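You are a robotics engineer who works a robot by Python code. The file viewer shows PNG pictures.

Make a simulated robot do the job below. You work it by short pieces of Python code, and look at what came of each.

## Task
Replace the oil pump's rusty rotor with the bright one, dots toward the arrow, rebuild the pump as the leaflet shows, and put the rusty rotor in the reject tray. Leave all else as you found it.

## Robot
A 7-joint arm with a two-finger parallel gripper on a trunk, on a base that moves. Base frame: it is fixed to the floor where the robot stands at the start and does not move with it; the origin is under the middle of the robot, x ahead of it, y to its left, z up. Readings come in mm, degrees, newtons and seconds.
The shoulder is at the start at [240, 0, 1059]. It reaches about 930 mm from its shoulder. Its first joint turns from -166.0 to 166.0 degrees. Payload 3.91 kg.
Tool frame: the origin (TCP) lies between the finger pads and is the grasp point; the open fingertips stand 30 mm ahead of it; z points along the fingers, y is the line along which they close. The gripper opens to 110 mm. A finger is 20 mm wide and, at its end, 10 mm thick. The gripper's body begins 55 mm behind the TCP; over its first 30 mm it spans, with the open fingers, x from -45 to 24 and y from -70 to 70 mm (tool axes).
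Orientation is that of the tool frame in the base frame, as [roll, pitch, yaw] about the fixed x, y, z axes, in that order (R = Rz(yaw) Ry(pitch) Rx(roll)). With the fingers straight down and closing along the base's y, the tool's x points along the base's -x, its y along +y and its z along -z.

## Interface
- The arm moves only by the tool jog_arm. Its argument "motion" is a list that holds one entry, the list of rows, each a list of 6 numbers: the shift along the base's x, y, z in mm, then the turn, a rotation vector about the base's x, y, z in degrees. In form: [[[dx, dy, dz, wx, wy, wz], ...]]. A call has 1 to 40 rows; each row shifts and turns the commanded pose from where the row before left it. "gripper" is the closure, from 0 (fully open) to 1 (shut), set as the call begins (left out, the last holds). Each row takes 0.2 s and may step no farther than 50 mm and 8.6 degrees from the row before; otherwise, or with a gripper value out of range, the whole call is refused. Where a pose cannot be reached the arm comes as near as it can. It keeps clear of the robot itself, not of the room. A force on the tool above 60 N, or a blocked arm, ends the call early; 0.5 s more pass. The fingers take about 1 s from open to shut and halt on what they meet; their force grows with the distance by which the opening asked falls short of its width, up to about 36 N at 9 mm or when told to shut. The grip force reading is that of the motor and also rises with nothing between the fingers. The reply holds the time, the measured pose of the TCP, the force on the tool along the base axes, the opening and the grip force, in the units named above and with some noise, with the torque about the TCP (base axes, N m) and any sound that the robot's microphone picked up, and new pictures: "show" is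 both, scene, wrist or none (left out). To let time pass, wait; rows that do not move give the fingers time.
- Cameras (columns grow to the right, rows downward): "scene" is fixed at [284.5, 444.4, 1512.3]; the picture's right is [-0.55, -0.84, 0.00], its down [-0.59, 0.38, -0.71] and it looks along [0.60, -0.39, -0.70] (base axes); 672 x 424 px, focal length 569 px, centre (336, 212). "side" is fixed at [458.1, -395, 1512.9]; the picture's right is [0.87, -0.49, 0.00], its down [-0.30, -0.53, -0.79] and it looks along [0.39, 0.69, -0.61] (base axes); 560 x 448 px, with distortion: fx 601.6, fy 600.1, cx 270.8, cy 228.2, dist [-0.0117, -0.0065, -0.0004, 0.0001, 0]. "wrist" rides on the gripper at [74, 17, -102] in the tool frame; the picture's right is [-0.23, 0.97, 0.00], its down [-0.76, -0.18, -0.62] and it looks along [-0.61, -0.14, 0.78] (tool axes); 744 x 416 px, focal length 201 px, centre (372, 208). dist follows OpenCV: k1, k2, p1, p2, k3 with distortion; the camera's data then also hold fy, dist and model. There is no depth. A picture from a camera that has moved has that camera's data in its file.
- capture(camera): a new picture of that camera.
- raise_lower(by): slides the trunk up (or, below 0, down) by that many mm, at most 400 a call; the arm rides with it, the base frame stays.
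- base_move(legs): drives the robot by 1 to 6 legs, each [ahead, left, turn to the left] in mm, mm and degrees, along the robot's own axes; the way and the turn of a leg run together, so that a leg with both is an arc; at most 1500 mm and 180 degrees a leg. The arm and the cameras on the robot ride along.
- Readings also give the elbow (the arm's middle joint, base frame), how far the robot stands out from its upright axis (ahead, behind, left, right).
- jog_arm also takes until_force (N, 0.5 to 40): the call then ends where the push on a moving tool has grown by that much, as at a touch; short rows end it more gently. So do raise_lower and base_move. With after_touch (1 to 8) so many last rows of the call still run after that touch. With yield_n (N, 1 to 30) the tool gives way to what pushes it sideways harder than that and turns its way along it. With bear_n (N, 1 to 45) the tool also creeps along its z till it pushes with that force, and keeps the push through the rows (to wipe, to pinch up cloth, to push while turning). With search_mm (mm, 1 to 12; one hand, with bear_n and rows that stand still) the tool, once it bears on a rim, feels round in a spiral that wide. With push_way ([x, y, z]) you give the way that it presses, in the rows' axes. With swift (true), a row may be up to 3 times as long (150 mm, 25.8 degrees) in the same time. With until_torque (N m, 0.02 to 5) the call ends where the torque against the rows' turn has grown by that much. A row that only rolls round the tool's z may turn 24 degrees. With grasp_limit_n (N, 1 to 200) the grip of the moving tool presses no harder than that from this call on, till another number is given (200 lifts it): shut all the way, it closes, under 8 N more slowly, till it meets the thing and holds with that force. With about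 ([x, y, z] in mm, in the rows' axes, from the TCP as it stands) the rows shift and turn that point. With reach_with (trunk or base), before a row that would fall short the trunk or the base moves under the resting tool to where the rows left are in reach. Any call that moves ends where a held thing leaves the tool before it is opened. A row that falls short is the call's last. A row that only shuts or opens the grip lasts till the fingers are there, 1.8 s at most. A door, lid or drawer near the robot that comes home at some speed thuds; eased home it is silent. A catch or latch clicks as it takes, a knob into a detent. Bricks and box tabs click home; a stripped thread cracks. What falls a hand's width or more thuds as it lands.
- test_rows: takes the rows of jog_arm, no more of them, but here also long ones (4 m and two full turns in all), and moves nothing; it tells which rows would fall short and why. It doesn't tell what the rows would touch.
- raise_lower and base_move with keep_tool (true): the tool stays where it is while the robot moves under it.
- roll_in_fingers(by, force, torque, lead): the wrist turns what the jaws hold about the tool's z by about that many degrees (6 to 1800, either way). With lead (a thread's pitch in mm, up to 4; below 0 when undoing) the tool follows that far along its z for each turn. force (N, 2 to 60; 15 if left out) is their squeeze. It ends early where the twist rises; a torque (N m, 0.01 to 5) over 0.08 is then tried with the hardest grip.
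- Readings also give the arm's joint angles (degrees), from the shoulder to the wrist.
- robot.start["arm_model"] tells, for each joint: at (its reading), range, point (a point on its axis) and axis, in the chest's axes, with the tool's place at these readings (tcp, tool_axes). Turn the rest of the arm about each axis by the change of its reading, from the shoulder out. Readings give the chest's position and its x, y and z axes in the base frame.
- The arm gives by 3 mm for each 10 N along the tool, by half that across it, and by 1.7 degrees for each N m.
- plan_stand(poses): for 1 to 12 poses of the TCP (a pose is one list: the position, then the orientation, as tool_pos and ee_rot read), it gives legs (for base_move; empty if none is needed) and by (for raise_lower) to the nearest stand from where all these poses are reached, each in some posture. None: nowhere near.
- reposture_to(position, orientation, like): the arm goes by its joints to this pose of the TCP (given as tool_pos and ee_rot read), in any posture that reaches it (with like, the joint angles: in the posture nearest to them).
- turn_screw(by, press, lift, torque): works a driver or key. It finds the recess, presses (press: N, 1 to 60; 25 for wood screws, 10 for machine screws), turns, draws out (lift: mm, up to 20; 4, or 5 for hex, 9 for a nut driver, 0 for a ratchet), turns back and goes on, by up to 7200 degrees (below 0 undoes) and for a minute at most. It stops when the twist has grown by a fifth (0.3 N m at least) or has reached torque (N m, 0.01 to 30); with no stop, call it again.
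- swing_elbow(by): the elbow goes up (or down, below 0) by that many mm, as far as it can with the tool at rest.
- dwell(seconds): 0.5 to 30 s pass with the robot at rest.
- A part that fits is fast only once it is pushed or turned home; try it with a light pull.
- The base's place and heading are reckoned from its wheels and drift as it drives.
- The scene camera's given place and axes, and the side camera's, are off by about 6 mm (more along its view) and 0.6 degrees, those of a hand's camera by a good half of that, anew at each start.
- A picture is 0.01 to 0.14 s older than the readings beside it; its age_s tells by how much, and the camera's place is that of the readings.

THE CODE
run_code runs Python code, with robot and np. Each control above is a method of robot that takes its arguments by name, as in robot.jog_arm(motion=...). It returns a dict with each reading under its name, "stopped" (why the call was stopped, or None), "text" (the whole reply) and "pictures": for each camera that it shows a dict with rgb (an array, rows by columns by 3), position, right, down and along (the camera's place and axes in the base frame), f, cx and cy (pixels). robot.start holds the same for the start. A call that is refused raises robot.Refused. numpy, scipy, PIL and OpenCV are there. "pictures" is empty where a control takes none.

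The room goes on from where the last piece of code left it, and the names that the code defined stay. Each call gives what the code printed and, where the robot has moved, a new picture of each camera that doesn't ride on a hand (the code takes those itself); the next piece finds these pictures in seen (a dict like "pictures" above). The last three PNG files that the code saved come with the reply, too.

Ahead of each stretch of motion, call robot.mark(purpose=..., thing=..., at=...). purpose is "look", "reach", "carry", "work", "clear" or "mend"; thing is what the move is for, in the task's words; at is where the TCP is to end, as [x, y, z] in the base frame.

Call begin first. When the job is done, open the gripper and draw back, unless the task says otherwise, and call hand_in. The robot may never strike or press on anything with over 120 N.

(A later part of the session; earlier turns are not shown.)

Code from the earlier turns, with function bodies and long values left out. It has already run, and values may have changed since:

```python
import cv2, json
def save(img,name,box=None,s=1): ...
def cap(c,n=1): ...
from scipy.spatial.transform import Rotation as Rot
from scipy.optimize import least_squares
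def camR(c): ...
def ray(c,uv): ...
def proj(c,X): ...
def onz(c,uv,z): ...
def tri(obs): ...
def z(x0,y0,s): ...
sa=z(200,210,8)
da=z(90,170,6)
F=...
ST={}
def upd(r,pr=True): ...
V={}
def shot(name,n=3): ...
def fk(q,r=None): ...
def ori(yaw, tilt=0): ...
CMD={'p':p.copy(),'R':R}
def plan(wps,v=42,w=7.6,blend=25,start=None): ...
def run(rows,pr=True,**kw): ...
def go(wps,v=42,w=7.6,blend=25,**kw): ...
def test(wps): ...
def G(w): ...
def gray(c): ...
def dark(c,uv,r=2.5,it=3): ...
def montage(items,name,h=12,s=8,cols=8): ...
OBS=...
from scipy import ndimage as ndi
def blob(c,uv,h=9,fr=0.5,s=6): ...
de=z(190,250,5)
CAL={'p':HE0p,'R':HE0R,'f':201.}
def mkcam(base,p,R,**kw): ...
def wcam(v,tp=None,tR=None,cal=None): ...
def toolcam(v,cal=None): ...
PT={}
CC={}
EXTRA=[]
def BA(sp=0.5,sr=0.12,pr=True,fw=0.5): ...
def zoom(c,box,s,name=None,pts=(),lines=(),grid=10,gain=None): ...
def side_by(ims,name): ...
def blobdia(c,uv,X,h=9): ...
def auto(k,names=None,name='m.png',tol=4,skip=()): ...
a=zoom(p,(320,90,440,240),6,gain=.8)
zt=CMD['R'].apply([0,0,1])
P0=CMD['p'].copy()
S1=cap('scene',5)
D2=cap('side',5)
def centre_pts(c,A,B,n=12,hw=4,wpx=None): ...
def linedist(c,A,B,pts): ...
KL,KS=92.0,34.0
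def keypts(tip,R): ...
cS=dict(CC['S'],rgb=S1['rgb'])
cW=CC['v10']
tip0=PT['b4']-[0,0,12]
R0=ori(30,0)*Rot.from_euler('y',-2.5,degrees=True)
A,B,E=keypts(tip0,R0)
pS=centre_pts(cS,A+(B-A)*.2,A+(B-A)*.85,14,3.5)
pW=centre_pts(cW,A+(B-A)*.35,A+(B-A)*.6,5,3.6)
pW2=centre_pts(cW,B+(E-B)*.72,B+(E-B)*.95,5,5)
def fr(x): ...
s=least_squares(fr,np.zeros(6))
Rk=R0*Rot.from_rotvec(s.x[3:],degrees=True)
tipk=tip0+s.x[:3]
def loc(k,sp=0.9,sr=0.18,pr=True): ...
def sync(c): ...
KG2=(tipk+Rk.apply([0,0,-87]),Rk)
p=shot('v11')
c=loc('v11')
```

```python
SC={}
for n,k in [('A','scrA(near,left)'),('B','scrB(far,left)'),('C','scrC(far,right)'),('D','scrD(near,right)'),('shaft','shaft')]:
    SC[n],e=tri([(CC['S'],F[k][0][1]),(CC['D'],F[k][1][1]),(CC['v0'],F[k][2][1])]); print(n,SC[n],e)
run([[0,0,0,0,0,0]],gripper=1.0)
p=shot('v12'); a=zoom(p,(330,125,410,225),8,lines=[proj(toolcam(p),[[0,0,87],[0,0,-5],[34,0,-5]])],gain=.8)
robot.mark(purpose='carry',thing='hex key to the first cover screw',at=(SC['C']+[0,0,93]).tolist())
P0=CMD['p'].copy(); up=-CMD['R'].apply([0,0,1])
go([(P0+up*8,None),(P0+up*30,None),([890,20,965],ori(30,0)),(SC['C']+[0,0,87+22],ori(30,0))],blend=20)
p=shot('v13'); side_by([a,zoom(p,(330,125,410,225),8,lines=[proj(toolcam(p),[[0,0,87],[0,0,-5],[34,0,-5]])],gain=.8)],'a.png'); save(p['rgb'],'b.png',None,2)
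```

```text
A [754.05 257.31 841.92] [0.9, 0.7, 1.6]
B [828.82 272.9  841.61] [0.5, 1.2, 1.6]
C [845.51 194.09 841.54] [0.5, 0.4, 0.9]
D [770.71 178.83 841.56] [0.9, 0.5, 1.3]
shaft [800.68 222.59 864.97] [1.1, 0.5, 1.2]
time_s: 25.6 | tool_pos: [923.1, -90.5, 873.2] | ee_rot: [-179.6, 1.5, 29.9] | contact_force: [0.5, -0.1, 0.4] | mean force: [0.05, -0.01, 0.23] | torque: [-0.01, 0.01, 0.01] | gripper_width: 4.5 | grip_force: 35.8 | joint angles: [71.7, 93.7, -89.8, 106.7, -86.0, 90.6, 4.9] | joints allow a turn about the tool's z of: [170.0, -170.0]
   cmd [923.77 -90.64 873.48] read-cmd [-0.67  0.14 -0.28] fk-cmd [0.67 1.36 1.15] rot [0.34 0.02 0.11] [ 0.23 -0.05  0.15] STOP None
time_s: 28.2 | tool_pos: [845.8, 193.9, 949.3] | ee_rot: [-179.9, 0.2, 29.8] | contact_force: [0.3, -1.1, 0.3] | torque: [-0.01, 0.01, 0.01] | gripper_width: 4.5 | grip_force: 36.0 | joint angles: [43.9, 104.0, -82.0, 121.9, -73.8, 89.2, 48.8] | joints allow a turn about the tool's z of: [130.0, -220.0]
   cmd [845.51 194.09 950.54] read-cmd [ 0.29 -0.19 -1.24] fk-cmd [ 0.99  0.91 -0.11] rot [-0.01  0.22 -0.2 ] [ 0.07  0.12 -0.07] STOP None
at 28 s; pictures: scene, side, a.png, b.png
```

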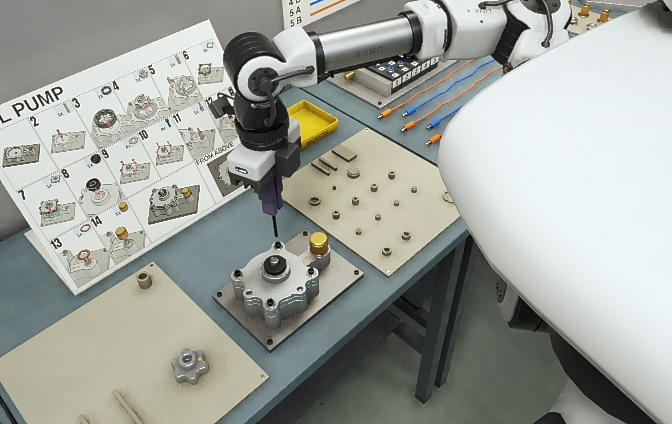

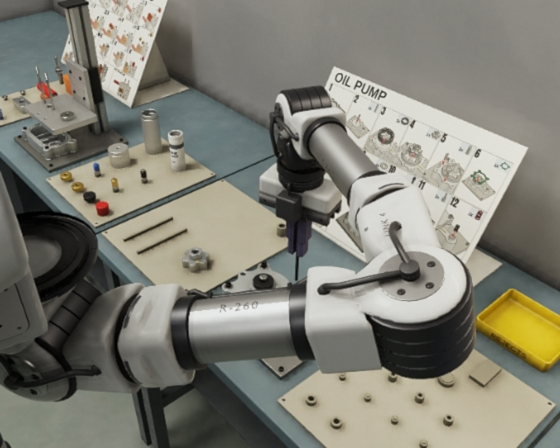

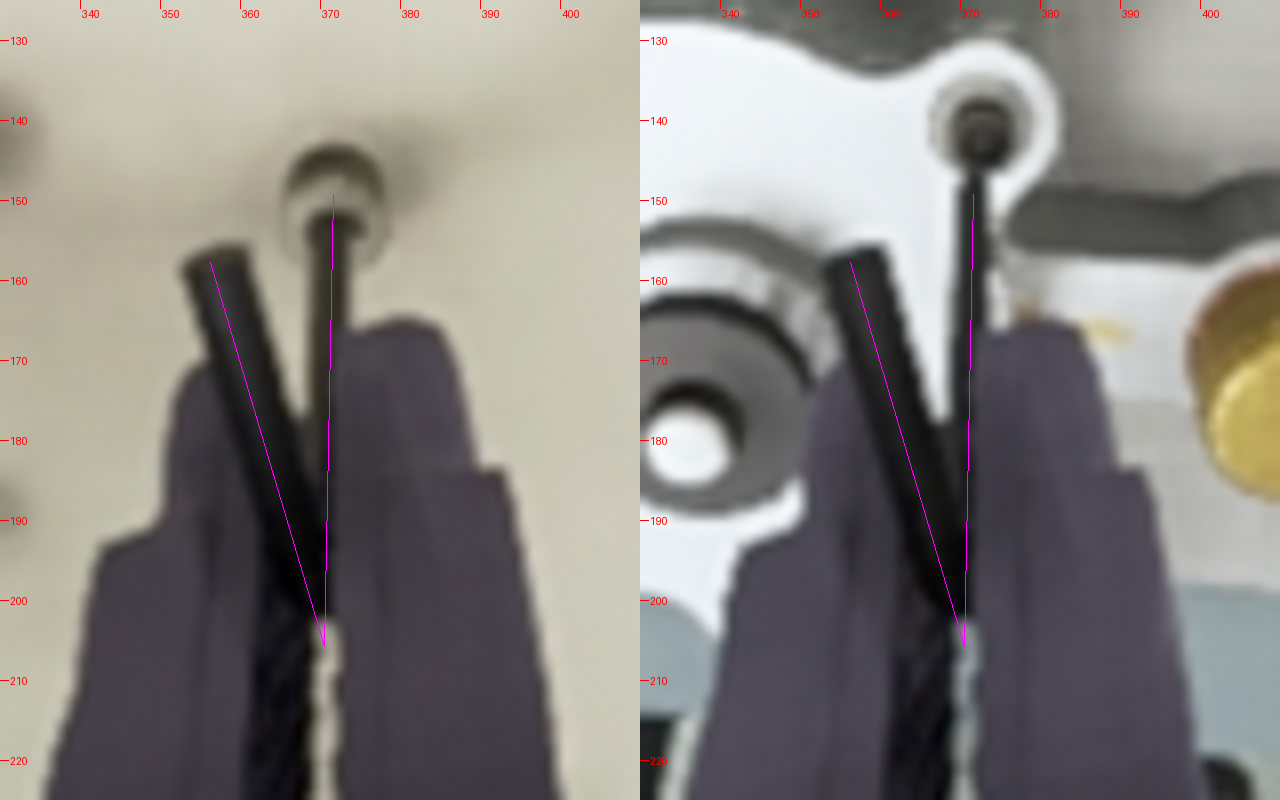

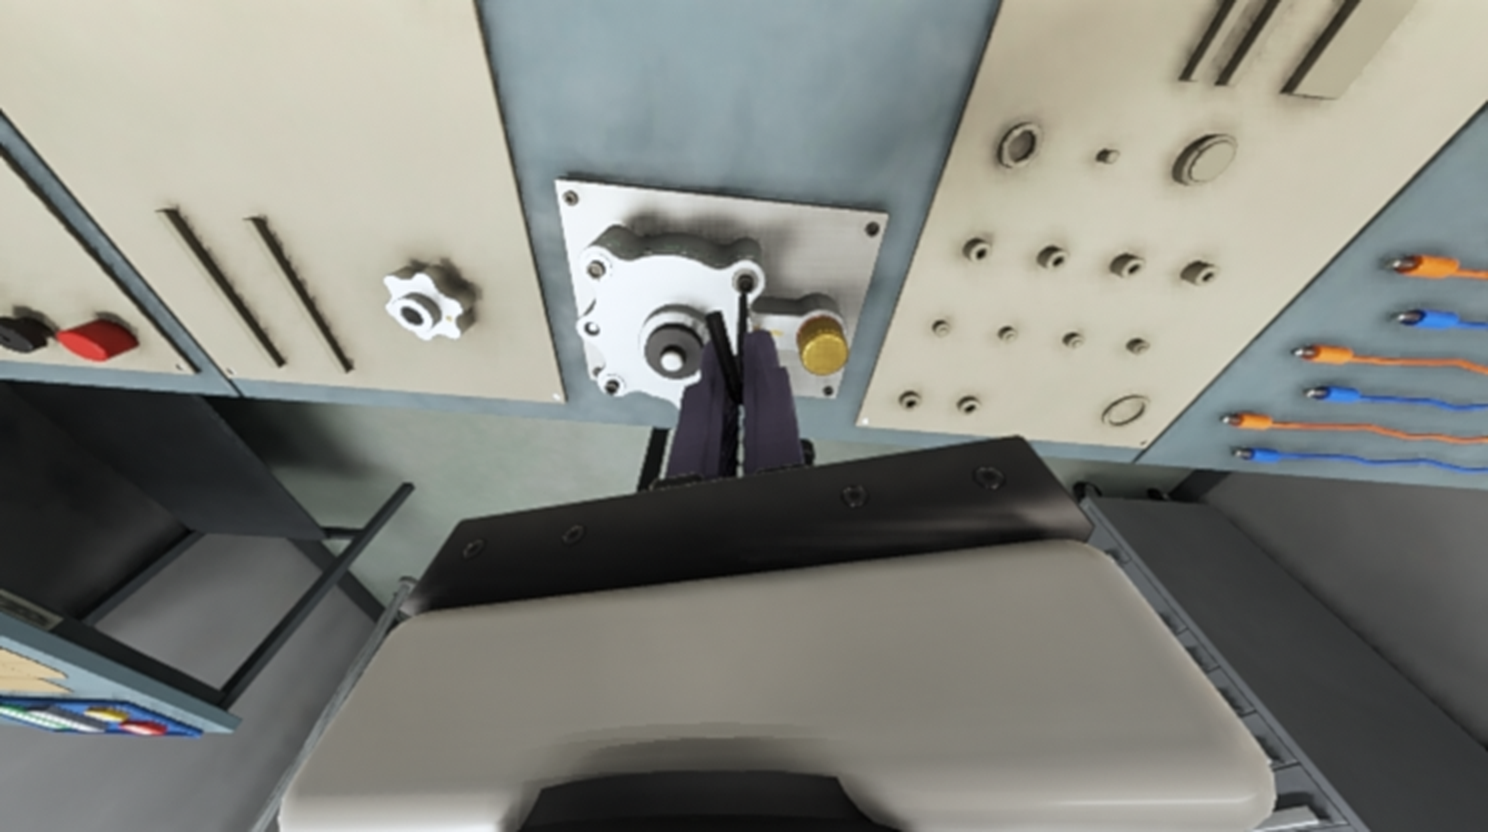

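```python
auto('v13',name='m.png',skip=('sh','mat1FR','mFR','mNR','plNL'))
c=loc('v13')
zoom(c,(275,85,445,215),9,'a.png',pts=proj(c,list(SC.values())),gain=1.0)
zoom(CC['v10'],(0,85,235,215),6,'b.png',pts=proj(CC['v10'],list(SC.values())))
```

```text
loc v13 [ 0.25  0.92 -0.28 -0.03 -0.13  0.07] sd [0.46 0.36 0.56] true-cmd [ 0.54  0.73 -1.52] [-0.04  0.09 -0.13] {'d1': [0.1, -0.1], 'd2': [0.2, -0.2], 'b1': [-0.1, 0.0], 'b2': [-0.0, 0.2], 'b4': [0.1, -0.0], 'plNR': [-0.1, -0.0], 'plFR': [-0.1, -0.1], 'b3': [-0.1, 0.1]}
at 28 s; pictures: m.png, a.png, b.png
```

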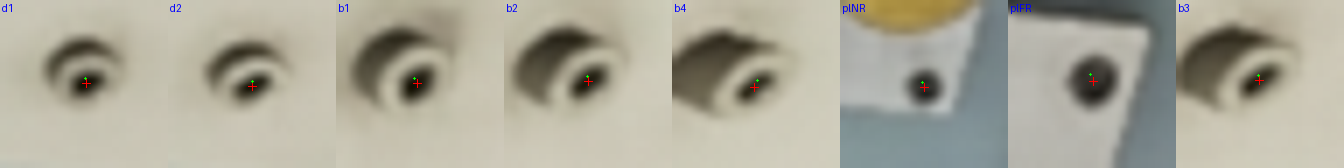

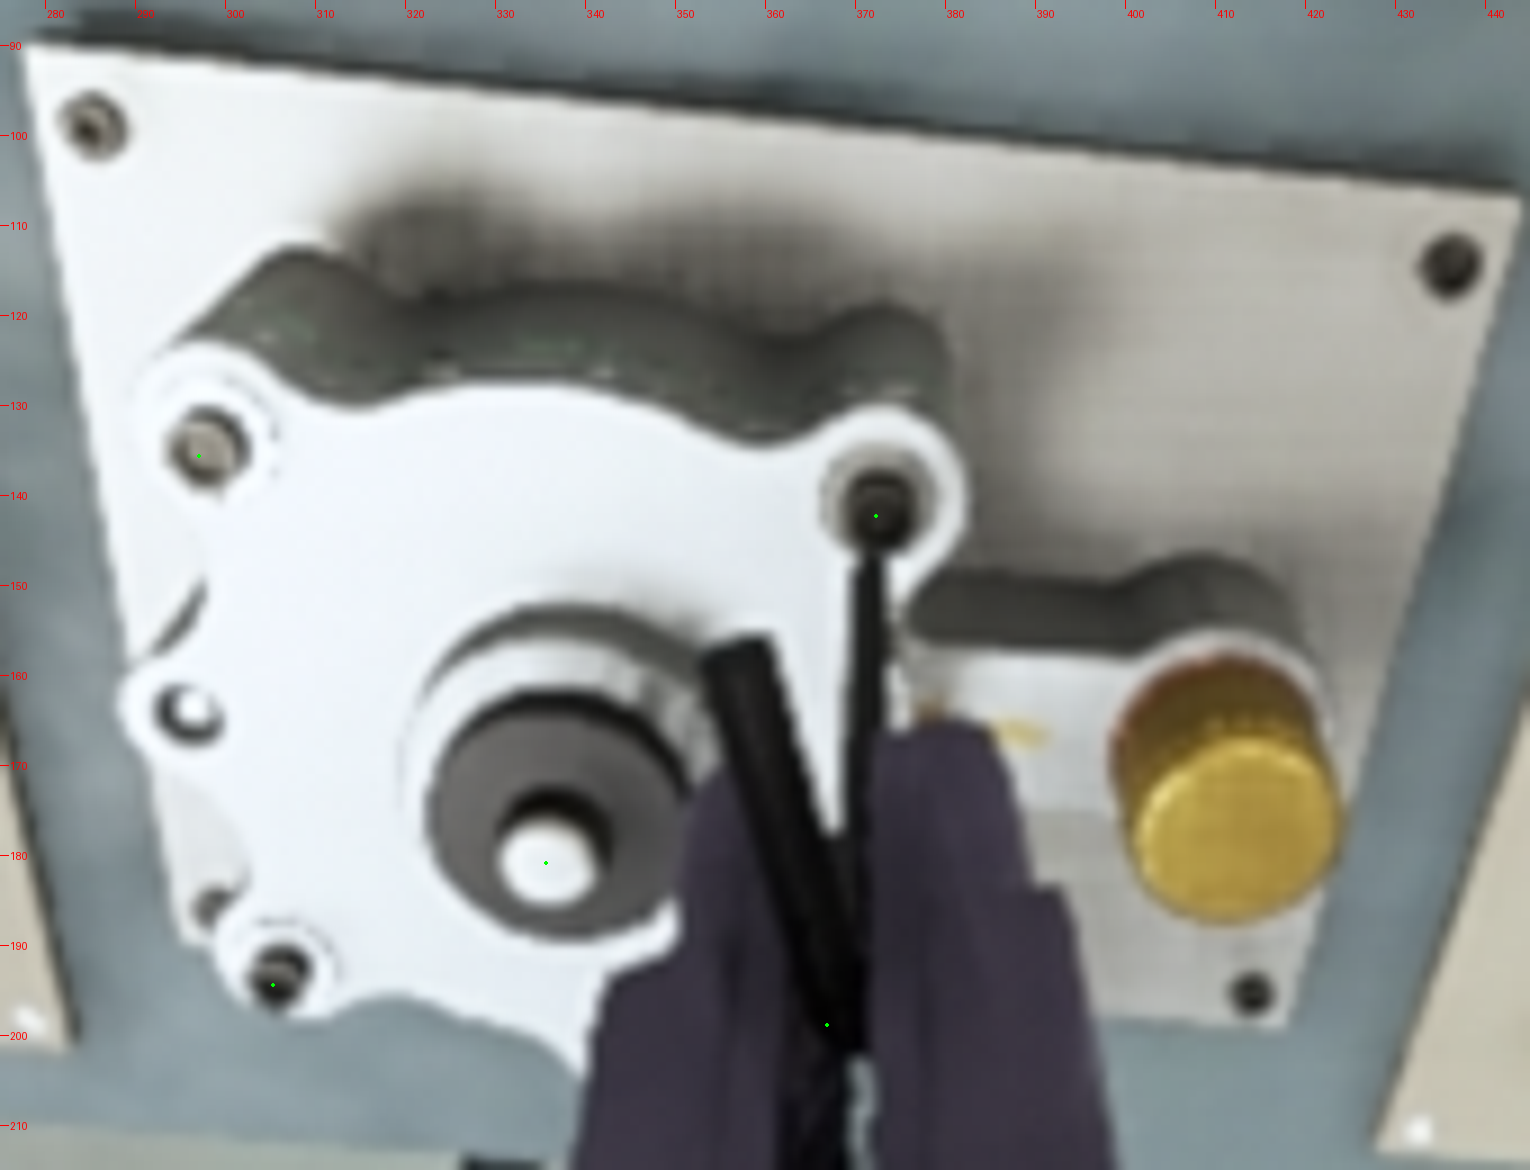

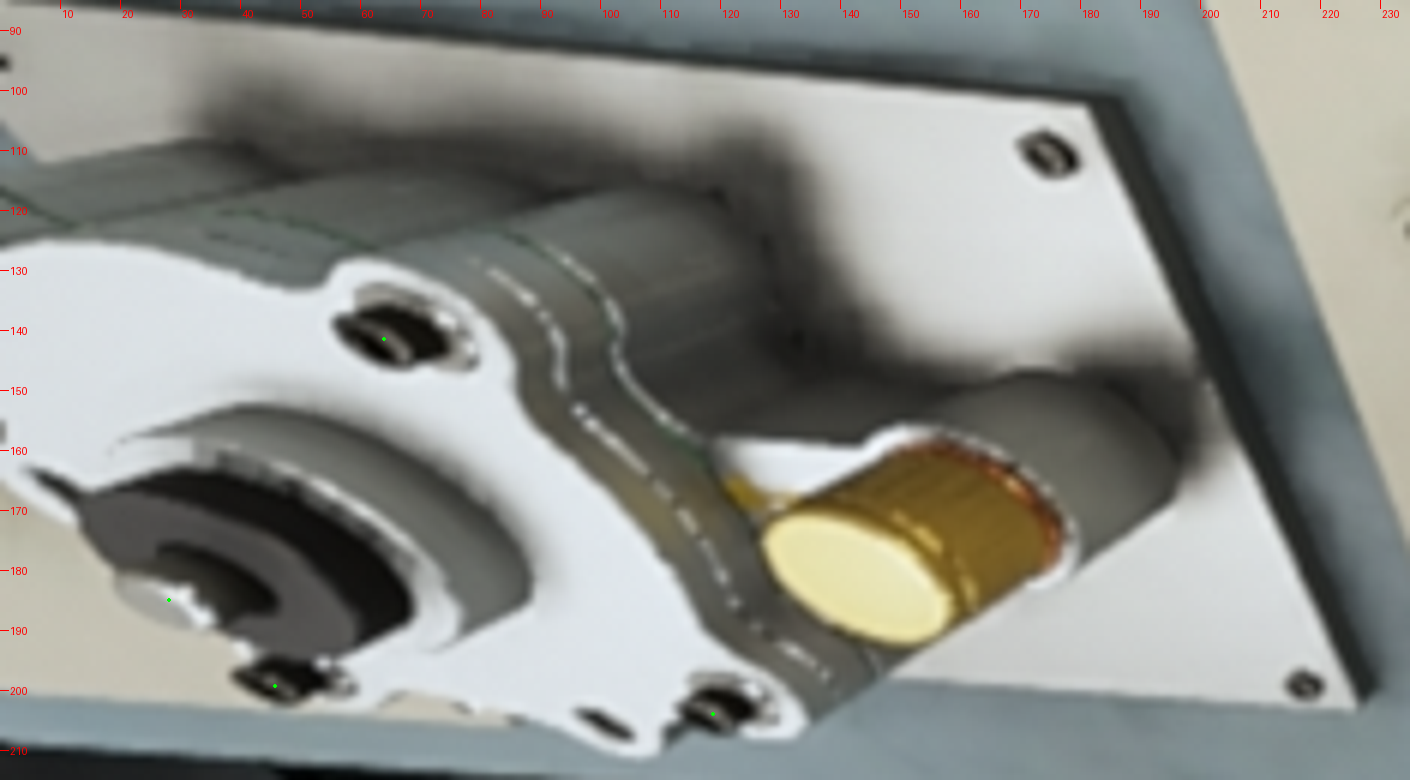

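```python
def hullc(c,uv,h=12,thr=None,s=6,rad=None):
    g=gray(c); x0,y0=int(round(uv[0]))-h,int(round(uv[1]))-h
    gp=np.pad(g,h+2,mode='edge'); w=gp[y0+h+2:y0+3*h+2,x0+h+2:x0+3*h+2]
    W=cv2.resize(w,None,fx=s,fy=s,interpolation=cv2.INTER_CUBIC)
    yy,xx=np.mgrid[0:W.shape[0],0:W.shape[1]]; xx=(xx+.5)/s+x0; yy=(yy+.5)/s+y0
    d=np.hypot(xx-uv[0],yy-uv[1]); rad=rad or h*.8
    if thr is None: thr=(np.percentile(W[d<rad],3)+np.percentile(W[d<rad*1.2],80))/2
    m=(W<thr)&(d<rad)
    lab,n=ndi.label(m); sz=ndi.sum(m,lab,range(1,n+1)); m=np.isin(lab,[i+1 for i in range(n) if sz[i]>0.15*max(sz)])
    H=cv2.convexHull(np.c_[xx[m],yy[m]].astype(np.float32)); M=cv2.moments(H)
    return np.array([M['m10']/M['m00'],M['m01']/M['m00']]),H[:,0]
it=[]
for k,n,uv,h,rad,thr in [('v13','sB',(298,134.8),9,5.5,190),('v13','sA',(306,193.3),8,4.6,140),('v13','sC',(372.8,141.8),9,5.0,100),('v13','plFL',(285.4,99),8,5,190),
  ('v10','sC',(65,141),14,10.5,95),('v10','sD',(119.7,203.2),11,7,80),('v10','plFR',(174.8,110.7),9,6.2,None),('v10','plNR',(217.3,199),8,4,None),
  ('v1','sC',(660.3,68.6),13,9,70),
  ('S','sA',sa(563,735),7,4.2,100),('S','sB',sa(301,505),7,4.2,100),('S','sC',sa(624,277),7,4.2,100),('S','sD',sa(888,488),7,4.2,100),
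  ('D','sA',de(190,175),7,4.2,70),('D','sB',de(371,73),7,4.0,70),('D','sC',de(530,198),7,4.2,70),('D','sD',de(350,309),7,4.2,70)]:
    b,H=hullc(V[k],uv,h,thr,rad=rad); OBS[k][n]=b; it.append((V[k],b,k+n,H))
OBS['v13']['shaft']=np.array([335.7,180.6]); OBS['S']['shaft']=np.array(sa(595,398)); OBS['D']['shaft']=np.array(da(1040,643))
montage(it,'a.png',h=12,s=8,cols=6)
BA(sp=0.8,sr=0.17)
```

```text
HE [ 3.44  2.38 -5.1  -0.15 -0.16 -0.34 -0.39 -0.21  0.78] sd [0.51 0.32 0.62 0.12 0.1  0.11 0.49 0.19 0.21] cost 24.98818625380244
v1 [-0.09 -0.2   0.79  0.1   0.01 -0.04] {}
v2 [ 0.76  0.04 -0.67 -0.02 -0.04  0.  ] {}
v3 [ 0.09 -0.72  0.   -0.01  0.01 -0.03] {}
v0 [ 2.1  -1.09  0.37 -0.03 -0.07 -0.23] {}
S [ 7.57 -4.53 -7.45  0.54 -0.28 -0.26] {'sB': [-0.1, -0.7], 'shaft': [-0.1, 0.7]}
D [ 0.84 -6.04 -0.62 -0.13 -0.29 -0.07] {}
v4 [-0.33 -0.62  0.61 -0.02  0.06  0.09] {}
v7 [ 0.46  0.43  0.68 -0.01 -0.02 -0.12] {}
v6 [-0.42  0.28 -0.12 -0.04  0.08  0.02] {}
v10 [-1.25  0.14 -0.62 -0.11 -0.03  0.12] {}
v8 [ 0.02  0.55 -0.58  0.01 -0.   -0.  ] {}
v11 [ 0.07 -0.26  0.    0.02  0.02  0.09] {}
v13 [ 0.29  0.48 -0.    0.09 -0.08  0.05] {}
fing [[-0.4, -0.1], [0.2, -0.1], [-0.1, -0.1], [-0.0, 0.1], [0.1, -0.2], [-0.2, -0.2], [0.4, 0.1]]
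d1 [773.97  31.17 794.44] [0.53 0.49 0.66]
d2 [784.11 -17.69 794.54] [0.5  0.45 0.64]
b1 [891.24  55.07 798.44] [0.4  0.44 0.58]
b2 [901.35   6.23 798.47] [0.36 0.37 0.57]
b4 [921.5  -91.4  798.53] [0.37 0.4  0.61]
mFL [1020.97  110.28  786.2 ] [0.56 0.8  0.89]
plNR [764.11  99.29 791.75] [0.65 0.65 0.78]
plFR [883.44 123.69 791.57] [0.55 0.62 0.76]
sC [845.61 193.31 840.2 ] [0.61 0.66 0.7 ]
b3 [911.39 -42.59 798.51] [0.34 0.33 0.55]
mNR [ 792.5  -198.47  785.77] [1.05 1.71 1.47]
plNL [727.75 277.4  791.53] [1.07 1.11 1.3 ]
mFR [1072.1  -139.93  786.75] [4.68 4.02 3.23]
plFL [846.88 301.94 791.39] [0.92 1.02 1.4 ]
mat1FR [968.13 368.45 785.31] [1.65 1.46 1.88]
sh [934.78 390.18 806.61] [1.32 1.46 1.55]
sA [755.01 256.66 841.66] [0.87 0.85 0.88]
sB [829.89 271.75 841.38] [0.78 0.85 0.95]
sD [771.25 177.99 840.9 ] [0.72 0.74 0.78]
shaft [801.27 222.27 865.37] [0.75 0.74 0.82]
at 28 s; pictures: a.png
```

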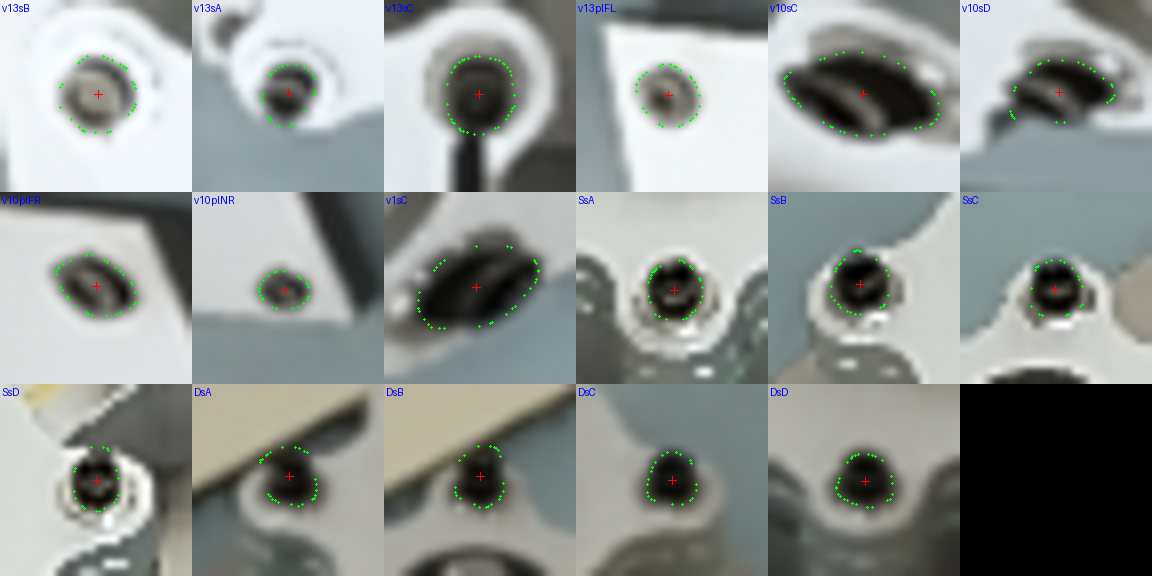

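```python
OBS['D'].pop('sA'); OBS['D'].pop('sB')
def shape(P):
    r=[]
    s=[P[n] for n in('sA','sB','sC','sD')]; r+=[(a[2]-s[2][2])/.1 for a in (s[0],s[1],s[3])]; r+=list((s[0]+s[2]-s[1]-s[3])[:2]/.15); r.append(np.dot(s[1]-s[0],s[3]-s[0])/80/.15)
    b=[P[n] for n in('b1','b2','b3','b4')]; r+=[(a[2]-b[0][2])/.1 for a in b[1:]]; r+=list((b[0]+b[2]-2*b[1])[:2]/.1)+list((b[1]+b[3]-2*b[2])[:2]/.1)
    r.append((P['d1'][2]-P['d2'][2])/.1); r+=[(P[n][2]-P['plFR'][2])/.3 for n in('plNR','plNL','plFL')]
    return np.array(r)
EXTRA[:]=[shape]
BA(sp=0.8,sr=0.17,pr=False); print({n:PT[n] for n in('sA','sB','sC','sD','shaft','b1','b4')},CAL['p'])
sync(CC['v13'])
ZT=PT['sC'][2]+2.5
robot.mark(purpose='work',thing='undo cover screw, far right',at=[*PT['sC'][:2],ZT+84])
go([([*PT['sC'][:2],ZT+5+86.8],ori(30,0))],v=20)
r=upd(robot.turn_screw(by=-360,press=10,lift=5)); print({k:v for k,v in r.items() if k not in('text','pictures')})
p=shot('v14'); zoom(p,(330,115,420,215),8,'a.png',lines=[proj(toolcam(p),[[0,0,87],[0,0,-5],[34,0,-5]])],gain=.8)
```

```text
{'sA': array([755.18, 256.58, 840.66]), 'sB': array([829.72, 271.77, 840.63]), 'sC': array([845.76, 193.33, 840.64]), 'sD': array([771.21, 178.2 , 840.68]), 'shaft': array([801.53, 222.32, 865.5 ]), 'b1': array([891.35,  55.19, 798.49]), 'b4': array([921.51, -91.36, 798.49])} [  77.25   19.26 -107.33]
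time_s: 29.1 | tool_pos: [845.4, 193.2, 935.2] | ee_rot: [-179.9, 0.1, 29.9] | contact_force: [0.4, -0.6, -0.5] | torque: [0.02, 0.02, 0.01] | gripper_width: 4.5 | grip_force: 35.5 | joint angles: [44.0, 103.2, -83.5, 122.5, -75.4, 88.2, 49.0] | joints allow a turn about the tool's z of: [130.0, -220.0]
   cmd [845.76 193.33 934.94] read-cmd [-0.36 -0.13  0.26] fk-cmd [1.24 0.6  2.89] rot [ 0.04  0.14 -0.1 ] [ 0.1  -0.01 -0.11] STOP None
time_s: 78.2 | tool_pos: [845.0, 193.3, 933.5] | ee_rot: [179.8, -0.3, 12.8] | contact_force: [0.5, 0.2, -0.2] | torque: [0.02, -0.01, -0.01] | gripper_width: 4.5 | grip_force: 35.7 | joint angles: [44.3, 104.4, -84.6, 123.1, -75.3, 86.6, 66.1] | turned: -358.0
{'stopped': None, 'time_s': 78.2, 'tool_pos': [845.0, 193.3, 933.5], 'ee_rot': [179.8, -0.3, 12.8], 'contact_force': [0.5, 0.2, -0.2], 'torque': [0.02, -0.01, -0.01], 'gripper_width': 4.5, 'grip_force': 35.7, 'joint angles': [44.3, 104.4, -84.6, 123.1, -75.3, 86.6, 66.1], 'elbow': [741.2, -154.4, 1152.1], 'trunk travel left (down, up)': [-573.0, 110.0], 'robot x, y, heading': [226.5, 66.6, -0.0], 'stands out': [717.0, 340.0, 340.0, 340.0], 'chest position': [367.5, 64.7, 1059.5], 'chest axes': [[1.0, -0.0027, 0.0], [0.0027, 1.0, -0.0001], [0.0, 0.0001, 1.0]], 'turned': -358.0}
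at 78 s; pictures: scene, side, a.png
```

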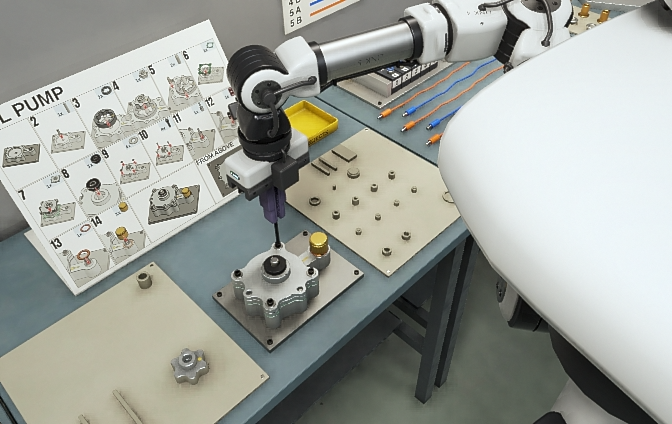

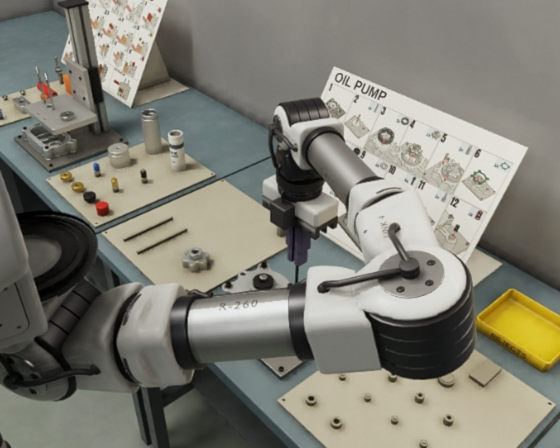

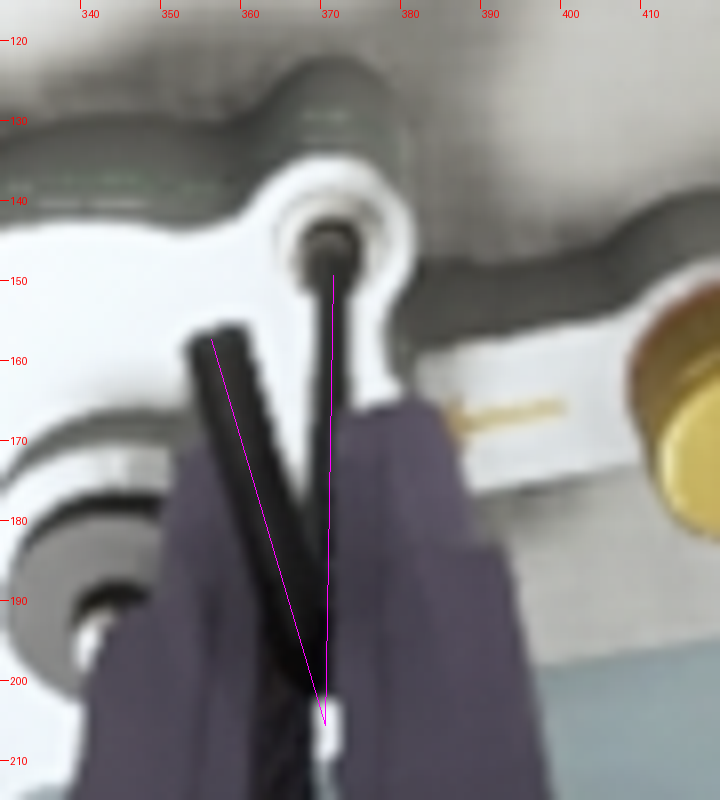

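```python
MAT=('d1','d2','b1','b2','b3','b4')
PL=('plNR','plFR','plFL','plNL')
def look(k,names=MAT+PL,skip=(),m=None,n=3,sy=True):
    p=shot(k,n); auto(k,names=[x for x in names if x not in skip],name=m,tol=3); c=loc(k)
    if sy: sync(c)
    return c
auto('v14',names=MAT+PL,name='m.png',tol=3); sync(loc('v14'))
robot.mark(purpose='work',thing='undo cover screw, far left',at=[*PT['sB'][:2],ZT+84])
P0=CMD['p'].copy()
go([(P0+[0,0,9],None),([*PT['sB'][:2],ZT+12+86.8],ori(20,0)),([*PT['sB'][:2],ZT+5+86.8],ori(20,0))],v=30,blend=6)
c=look('v15',m='n.png')
zoom(c,(330,115,420,215),8,'a.png',pts=proj(c,[PT['sB']]),lines=[proj(toolcam(p),[[0,0,87],[0,0,-5],[34,0,-5]])],gain=1)
```

```text
loc v14 [-0.29 -0.25 -0.1   0.15  0.04  0.02] sd [0.33 0.27 0.31] true-cmd [-1.05 -0.29 -1.53] [  0.06  -0.29 -17.18] {'d1': [-0.0, 0.0], 'd2': [-0.1, -0.0], 'b1': [0.1, 0.1], 'b2': [0.0, -0.1], 'b3': [0.0, -0.1], 'b4': [-0.1, -0.0], 'plNR': [-0.1, 0.2], 'plFR': [0.1, -0.1], 'plFL': [0.1, 0.0]}
time_s: 79.5 | tool_pos: [830.0, 271.9, 935.2] | ee_rot: [-179.9, 0.3, 19.7] | contact_force: [0.9, 0.5, -1.0] | torque: [0.01, 0.01, 0.0] | gripper_width: 4.5 | grip_force: 35.9 | joint angles: [31.3, 105.3, -85.9, 118.9, -74.3, 86.1, 67.7] | joints allow a turn about the tool's z of: [110.0, -240.0]
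   cmd [829.72 271.77 934.94] read-cmd [0.28 0.13 0.26] fk-cmd [0.48 0.01 2.13] rot [-0.01  0.32 -0.3 ] [ 0.07  0.35 -0.24] STOP None
loc v15 [ 0.51 -0.06 -0.1   0.03  0.01  0.08] sd [0.34 0.25 0.44] true-cmd [0.78 0.07 0.16] [ 0.03  0.32 -0.22] {'d1': [0.1, -0.0], 'd2': [0.1, -0.2], 'b1': [0.1, -0.0], 'b2': [-0.3, 0.2], 'b3': [0.1, -0.0], 'b4': [-0.0, -0.0], 'plNR': [-0.1, 0.1], 'plFR': [0.1, -0.0], 'plFL': [-0.0, -0.1]}
at 80 s; pictures: scene, side, m.png, n.png, a.png
```

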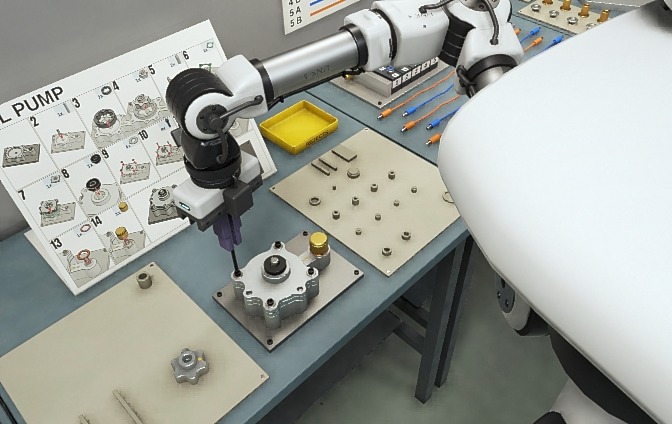

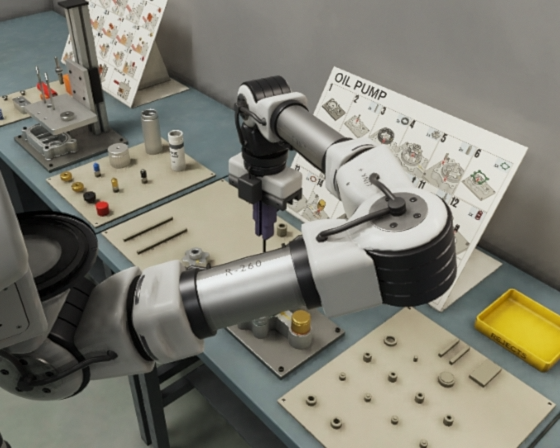

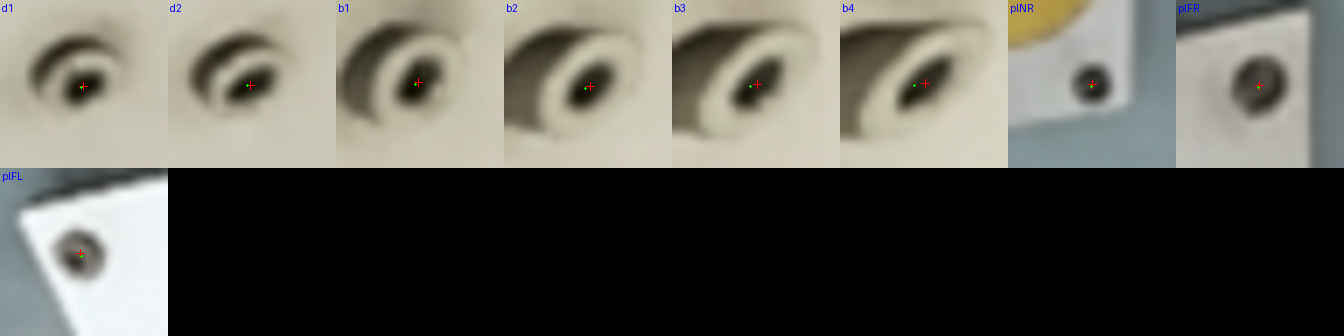

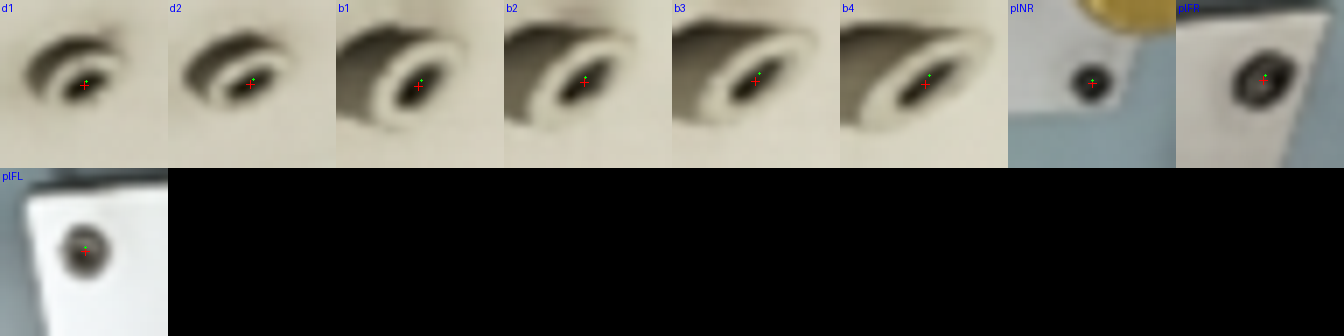

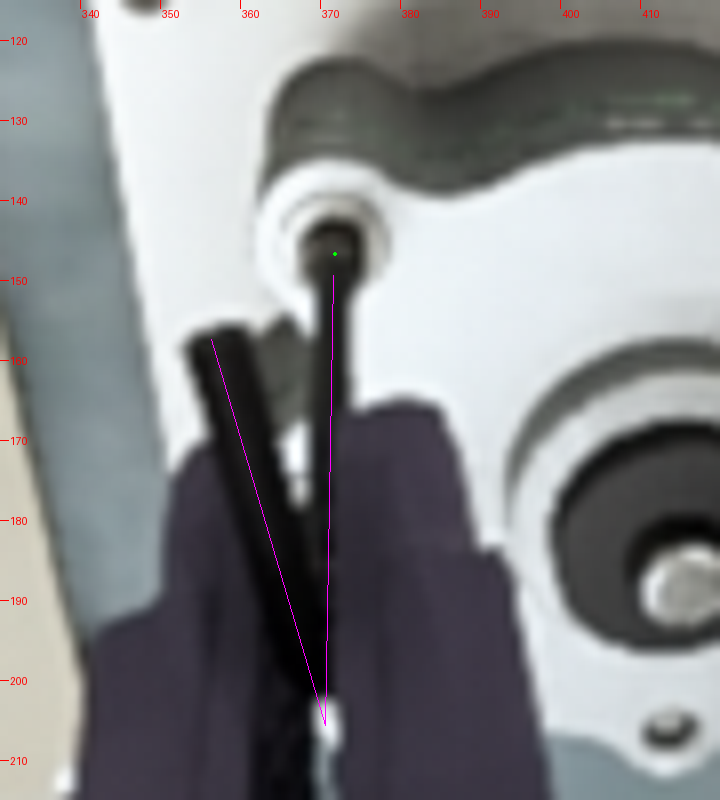

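```python
def tipw(c=None,t=(0.2,0,86.8)):
    return (c['tp2']+c['tR2'].apply(t)) if c else CMD['p']+CMD['R'].apply(t)
print(tipw(c)-PT['sB'])
d=PT['sB']-tipw(c)
r=run([[d[0],d[1],-2,0,0,0]]+[[0,0,-1.5,0,0,0]]*6,until_force=6)
```

```text
[0.48 0.18 7.67]
time_s: 81.2 | tool_pos: [829.8, 271.8, 931.2] | ee_rot: [-179.8, 0.2, 19.7] | contact_force: [0.4, 0.5, 0.6] | torque: [0.05, -0.01, 0.01] | gripper_width: 4.5 | grip_force: 35.9 | joint angles: [31.3, 105.0, -86.4, 119.3, -74.8, 85.7, 68.0] | joints allow a turn about the tool's z of: [110.0, -240.0] | stopped in row 6: the force on the tool changed by as much as was asked; the commanded pose now lies on the row's line, as far along as the tool got
   cmd [830.02 271.66 924.1 ] read-cmd [-0.22  0.14  7.1 ] fk-cmd [-1.32  0.1   8.23] rot [ 0.09 -0.07 -0.08] [ 0.06  0.04 -0.03] STOP stopped in row 6: the force on the tool changed by as much as was asked; the commanded pose now lies on the row's line, as far along as the tool got
at 81 s; pictures: scene, side
```

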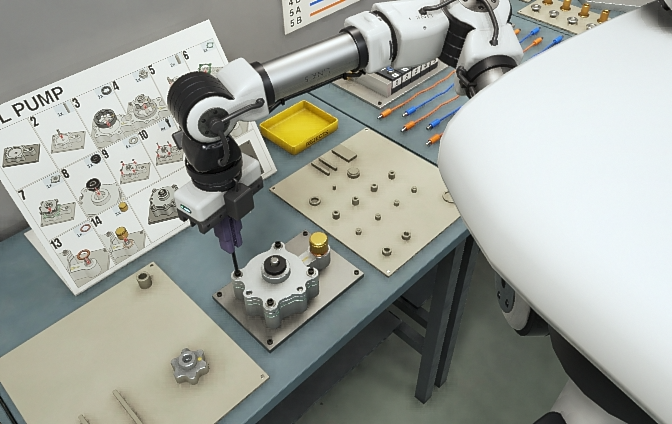

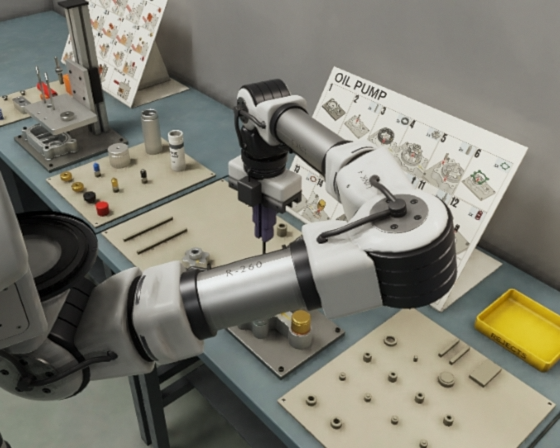

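```python
def resync(): CMD['p']=ST['p'].copy(); CMD['R']=ST['R']
resync()
r=run([[0,0,0,0,0,0]]*3+[[0,0,0,0,0,3]]*24,bear_n=8,until_torque=0.1)
```

```text
time_s: 82.7 | tool_pos: [828.5, 270.8, 930.6] | ee_rot: [-179.8, -0.3, 21.2] | contact_force: [-0.3, -0.2, -0.3] | torque: [0.01, 0.02, 0.0] | gripper_width: 4.5 | grip_force: 36.0 | joint angles: [31.5, 105.0, -86.3, 119.7, -75.3, 85.5, 66.6] | joints allow a turn about the tool's z of: [110.0, -240.0] | stopped in row 6: the torque grew by the amount asked; the commanded pose is now the measured one
   cmd [829.8 271.8 931.2] read-cmd [-1.3 -1.  -0.6] fk-cmd [-1.07 -0.38  1.03] rot [  0.44  -0.29 -70.5 ] [  0.38  -0.29 -70.3 ] STOP stopped in row 6: the torque grew by the amount asked; the commanded pose is now the measured one
at 83 s; pictures: scene, side
```

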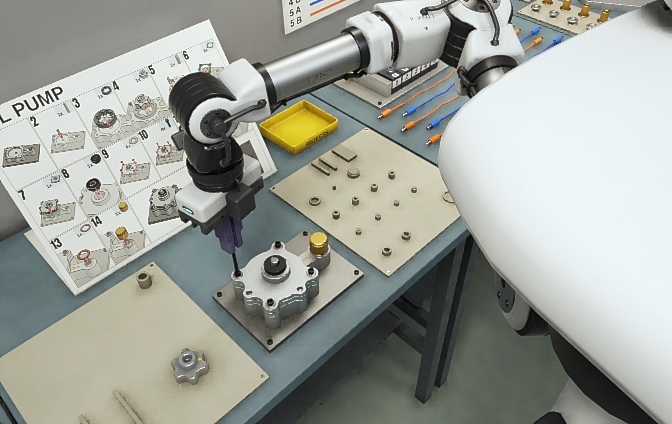

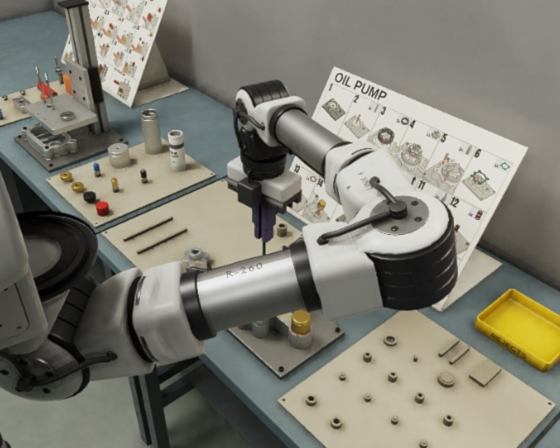

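```python
resync()
def brief(r): print(r['time_s'],r['tool_pos'],r['ee_rot'],'F',r.get('mean force',r['contact_force']),'T',r['torque'],'w',r['gripper_width'],r['stopped'],[ (k,v) for k,v in r.items() if 'sound' in k or 'hear' in k])
for i in range(3):
    r=run([[0,0,0,0,0,2]]*2+[[0,0,0,0,0,0]]*2,bear_n=8,pr=False); brief(r)
print(r['text'])
```

```text
83.6 [828.4, 270.9, 930.1] [-179.9, -0.3, 25.4] F [-0.12, 0.0, 8.57] T [-0.01, -0.01, -0.1] w 4.5 None []
84.6 [827.5, 272.2, 930.2] [-180.0, -0.5, 29.3] F [-0.67, -0.35, 6.95] T [-0.01, 0.03, -0.09] w 4.5 None []
85.6 [828.0, 271.9, 930.2] [-179.6, -0.3, 33.3] F [-0.07, -0.83, 8.52] T [-0.03, 0.02, -0.05] w 4.5 None []
time_s: 85.6
tool_pos: [828.0, 271.9, 930.2]
ee_rot: [-179.6, -0.3, 33.3]
contact_force: [0.0, 0.0, 7.4]
mean force: [-0.07, -0.83, 8.52]
torque: [-0.03, 0.02, -0.05]
gripper_width: 4.5
grip_force: 36.6
joint angles: [31.6, 103.9, -85.8, 119.7, -75.9, 86.2, 54.8]
elbow: [785.8, -89.1, 1147.0]
joints allow a turn about the tool's z of: [120.0, -230.0]
trunk travel left (down, up): [-573.0, 110.0]
robot x, y, heading: [226.5, 66.6, -0.0]
stands out: [697.0, 340.0, 340.0, 340.0]
chest position: [367.2, 64.6, 1059.6]
chest axes: [[1.0, -0.0027, 0.0004], [0.0027, 1.0, 0.0002], [-0.0004, -0.0002, 1.0]]
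at 86 s; pictures: scene, side
```

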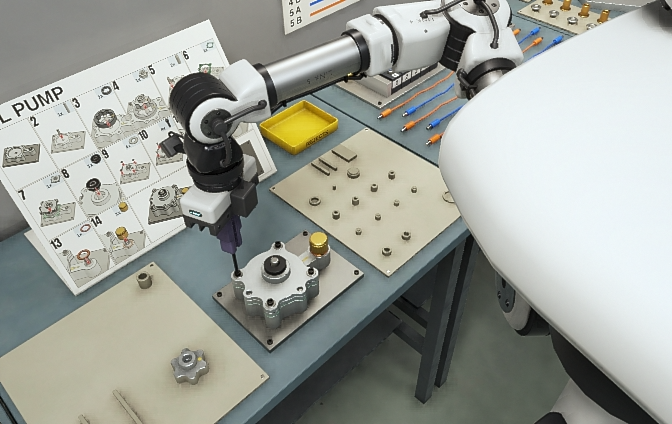

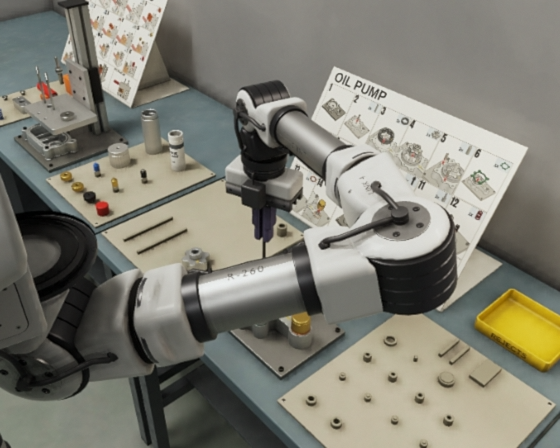

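```python
for i in range(5):
    r=run([[0,0,0,0,0,3]]*4+[[0,0,0,0,0,0]],bear_n=8,pr=False); brief(r)
    if abs(r['torque'][2])>0.2 or r['tool_pos'][2]<928.5: break
```

```text
86.8 [827.5, 271.9, 930.1] [-179.9, -0.6, 45.1] F [-0.4, 0.6, 7.3] T [0.03, -0.01, -0.05] w 4.5 None []
88.0 [828.0, 272.2, 930.0] [-179.8, -0.3, 57.2] F [0.4, -1.0, 6.6] T [-0.04, 0.01, -0.05] w 4.5 None []
89.3 [827.8, 272.2, 929.9] [180.0, -0.3, 69.4] F [-0.7, -0.6, 5.8] T [0.02, 0.02, -0.06] w 4.5 None []
90.5 [827.9, 272.3, 929.8] [-180.0, -0.1, 81.5] F [-0.3, -0.4, 6.2] T [0.0, 0.01, -0.04] w 4.5 None []
91.7 [829.8, 271.7, 929.4] [-179.7, -0.4, 93.5] F [-0.9, 0.1, 8.8] T [0.02, 0.05, -0.01] w 4.5 None []
at 92 s; pictures: scene, side
```

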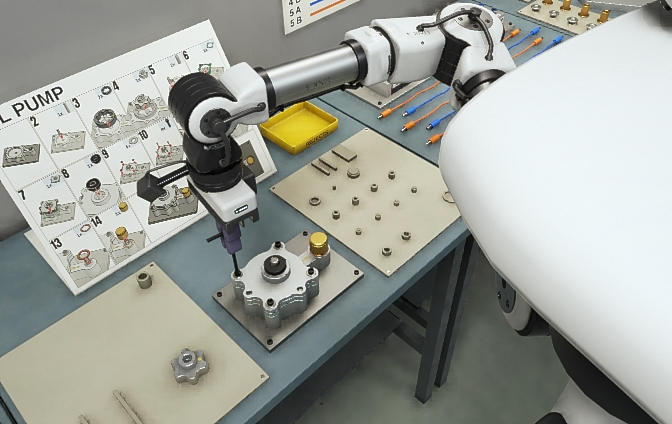

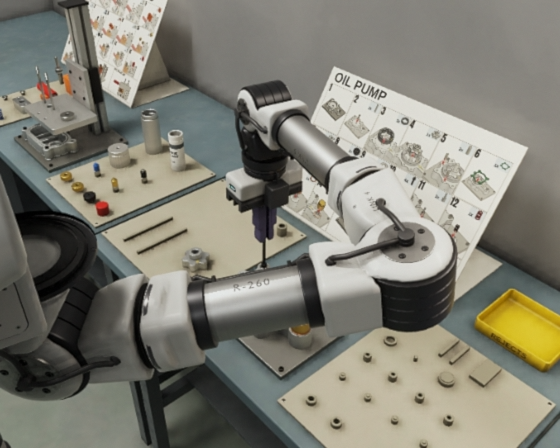

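```python
c=look('v16',m='m.png',n=6); print(tipw(c)-PT['sB'], tipw(c))
S1=cap('scene',8); cS=dict(CC['S'],rgb=S1['rgb'])
t=tipw(c)
side_by([zoom(c,(355,130,390,170),20,pts=proj(c,[PT['sB'],t]),gain=.55,grid=5),zoom(cS,(222,250,252,290),20,pts=proj(cS,[PT['sB'],t]),gain=.55,grid=5)],'a.png')
side_by([zoom(CC['v13'],(355,125,390,165),20,pts=proj(CC['v13'],[tipw(CC['v13'])]),gain=.55,grid=5),zoom(CC['v15'],(355,125,390,165),20,gain=.55,grid=5)],'b.png')
```

```text
loc v16 [ 0.06 -0.49  0.11 -0.   -0.02 -0.16] sd [0.43 0.4  0.52] true-cmd [ 1.36  0.41 -1.09] [0.09 0.09 0.15] {'plFR': [0.1, -0.1], 'plFL': [0.1, 0.3], 'plNL': [-0.1, -0.2]}
[-0.34  0.22  2.08] [829.39 271.99 842.71]
at 92 s; pictures: m.png, a.png, b.png
```

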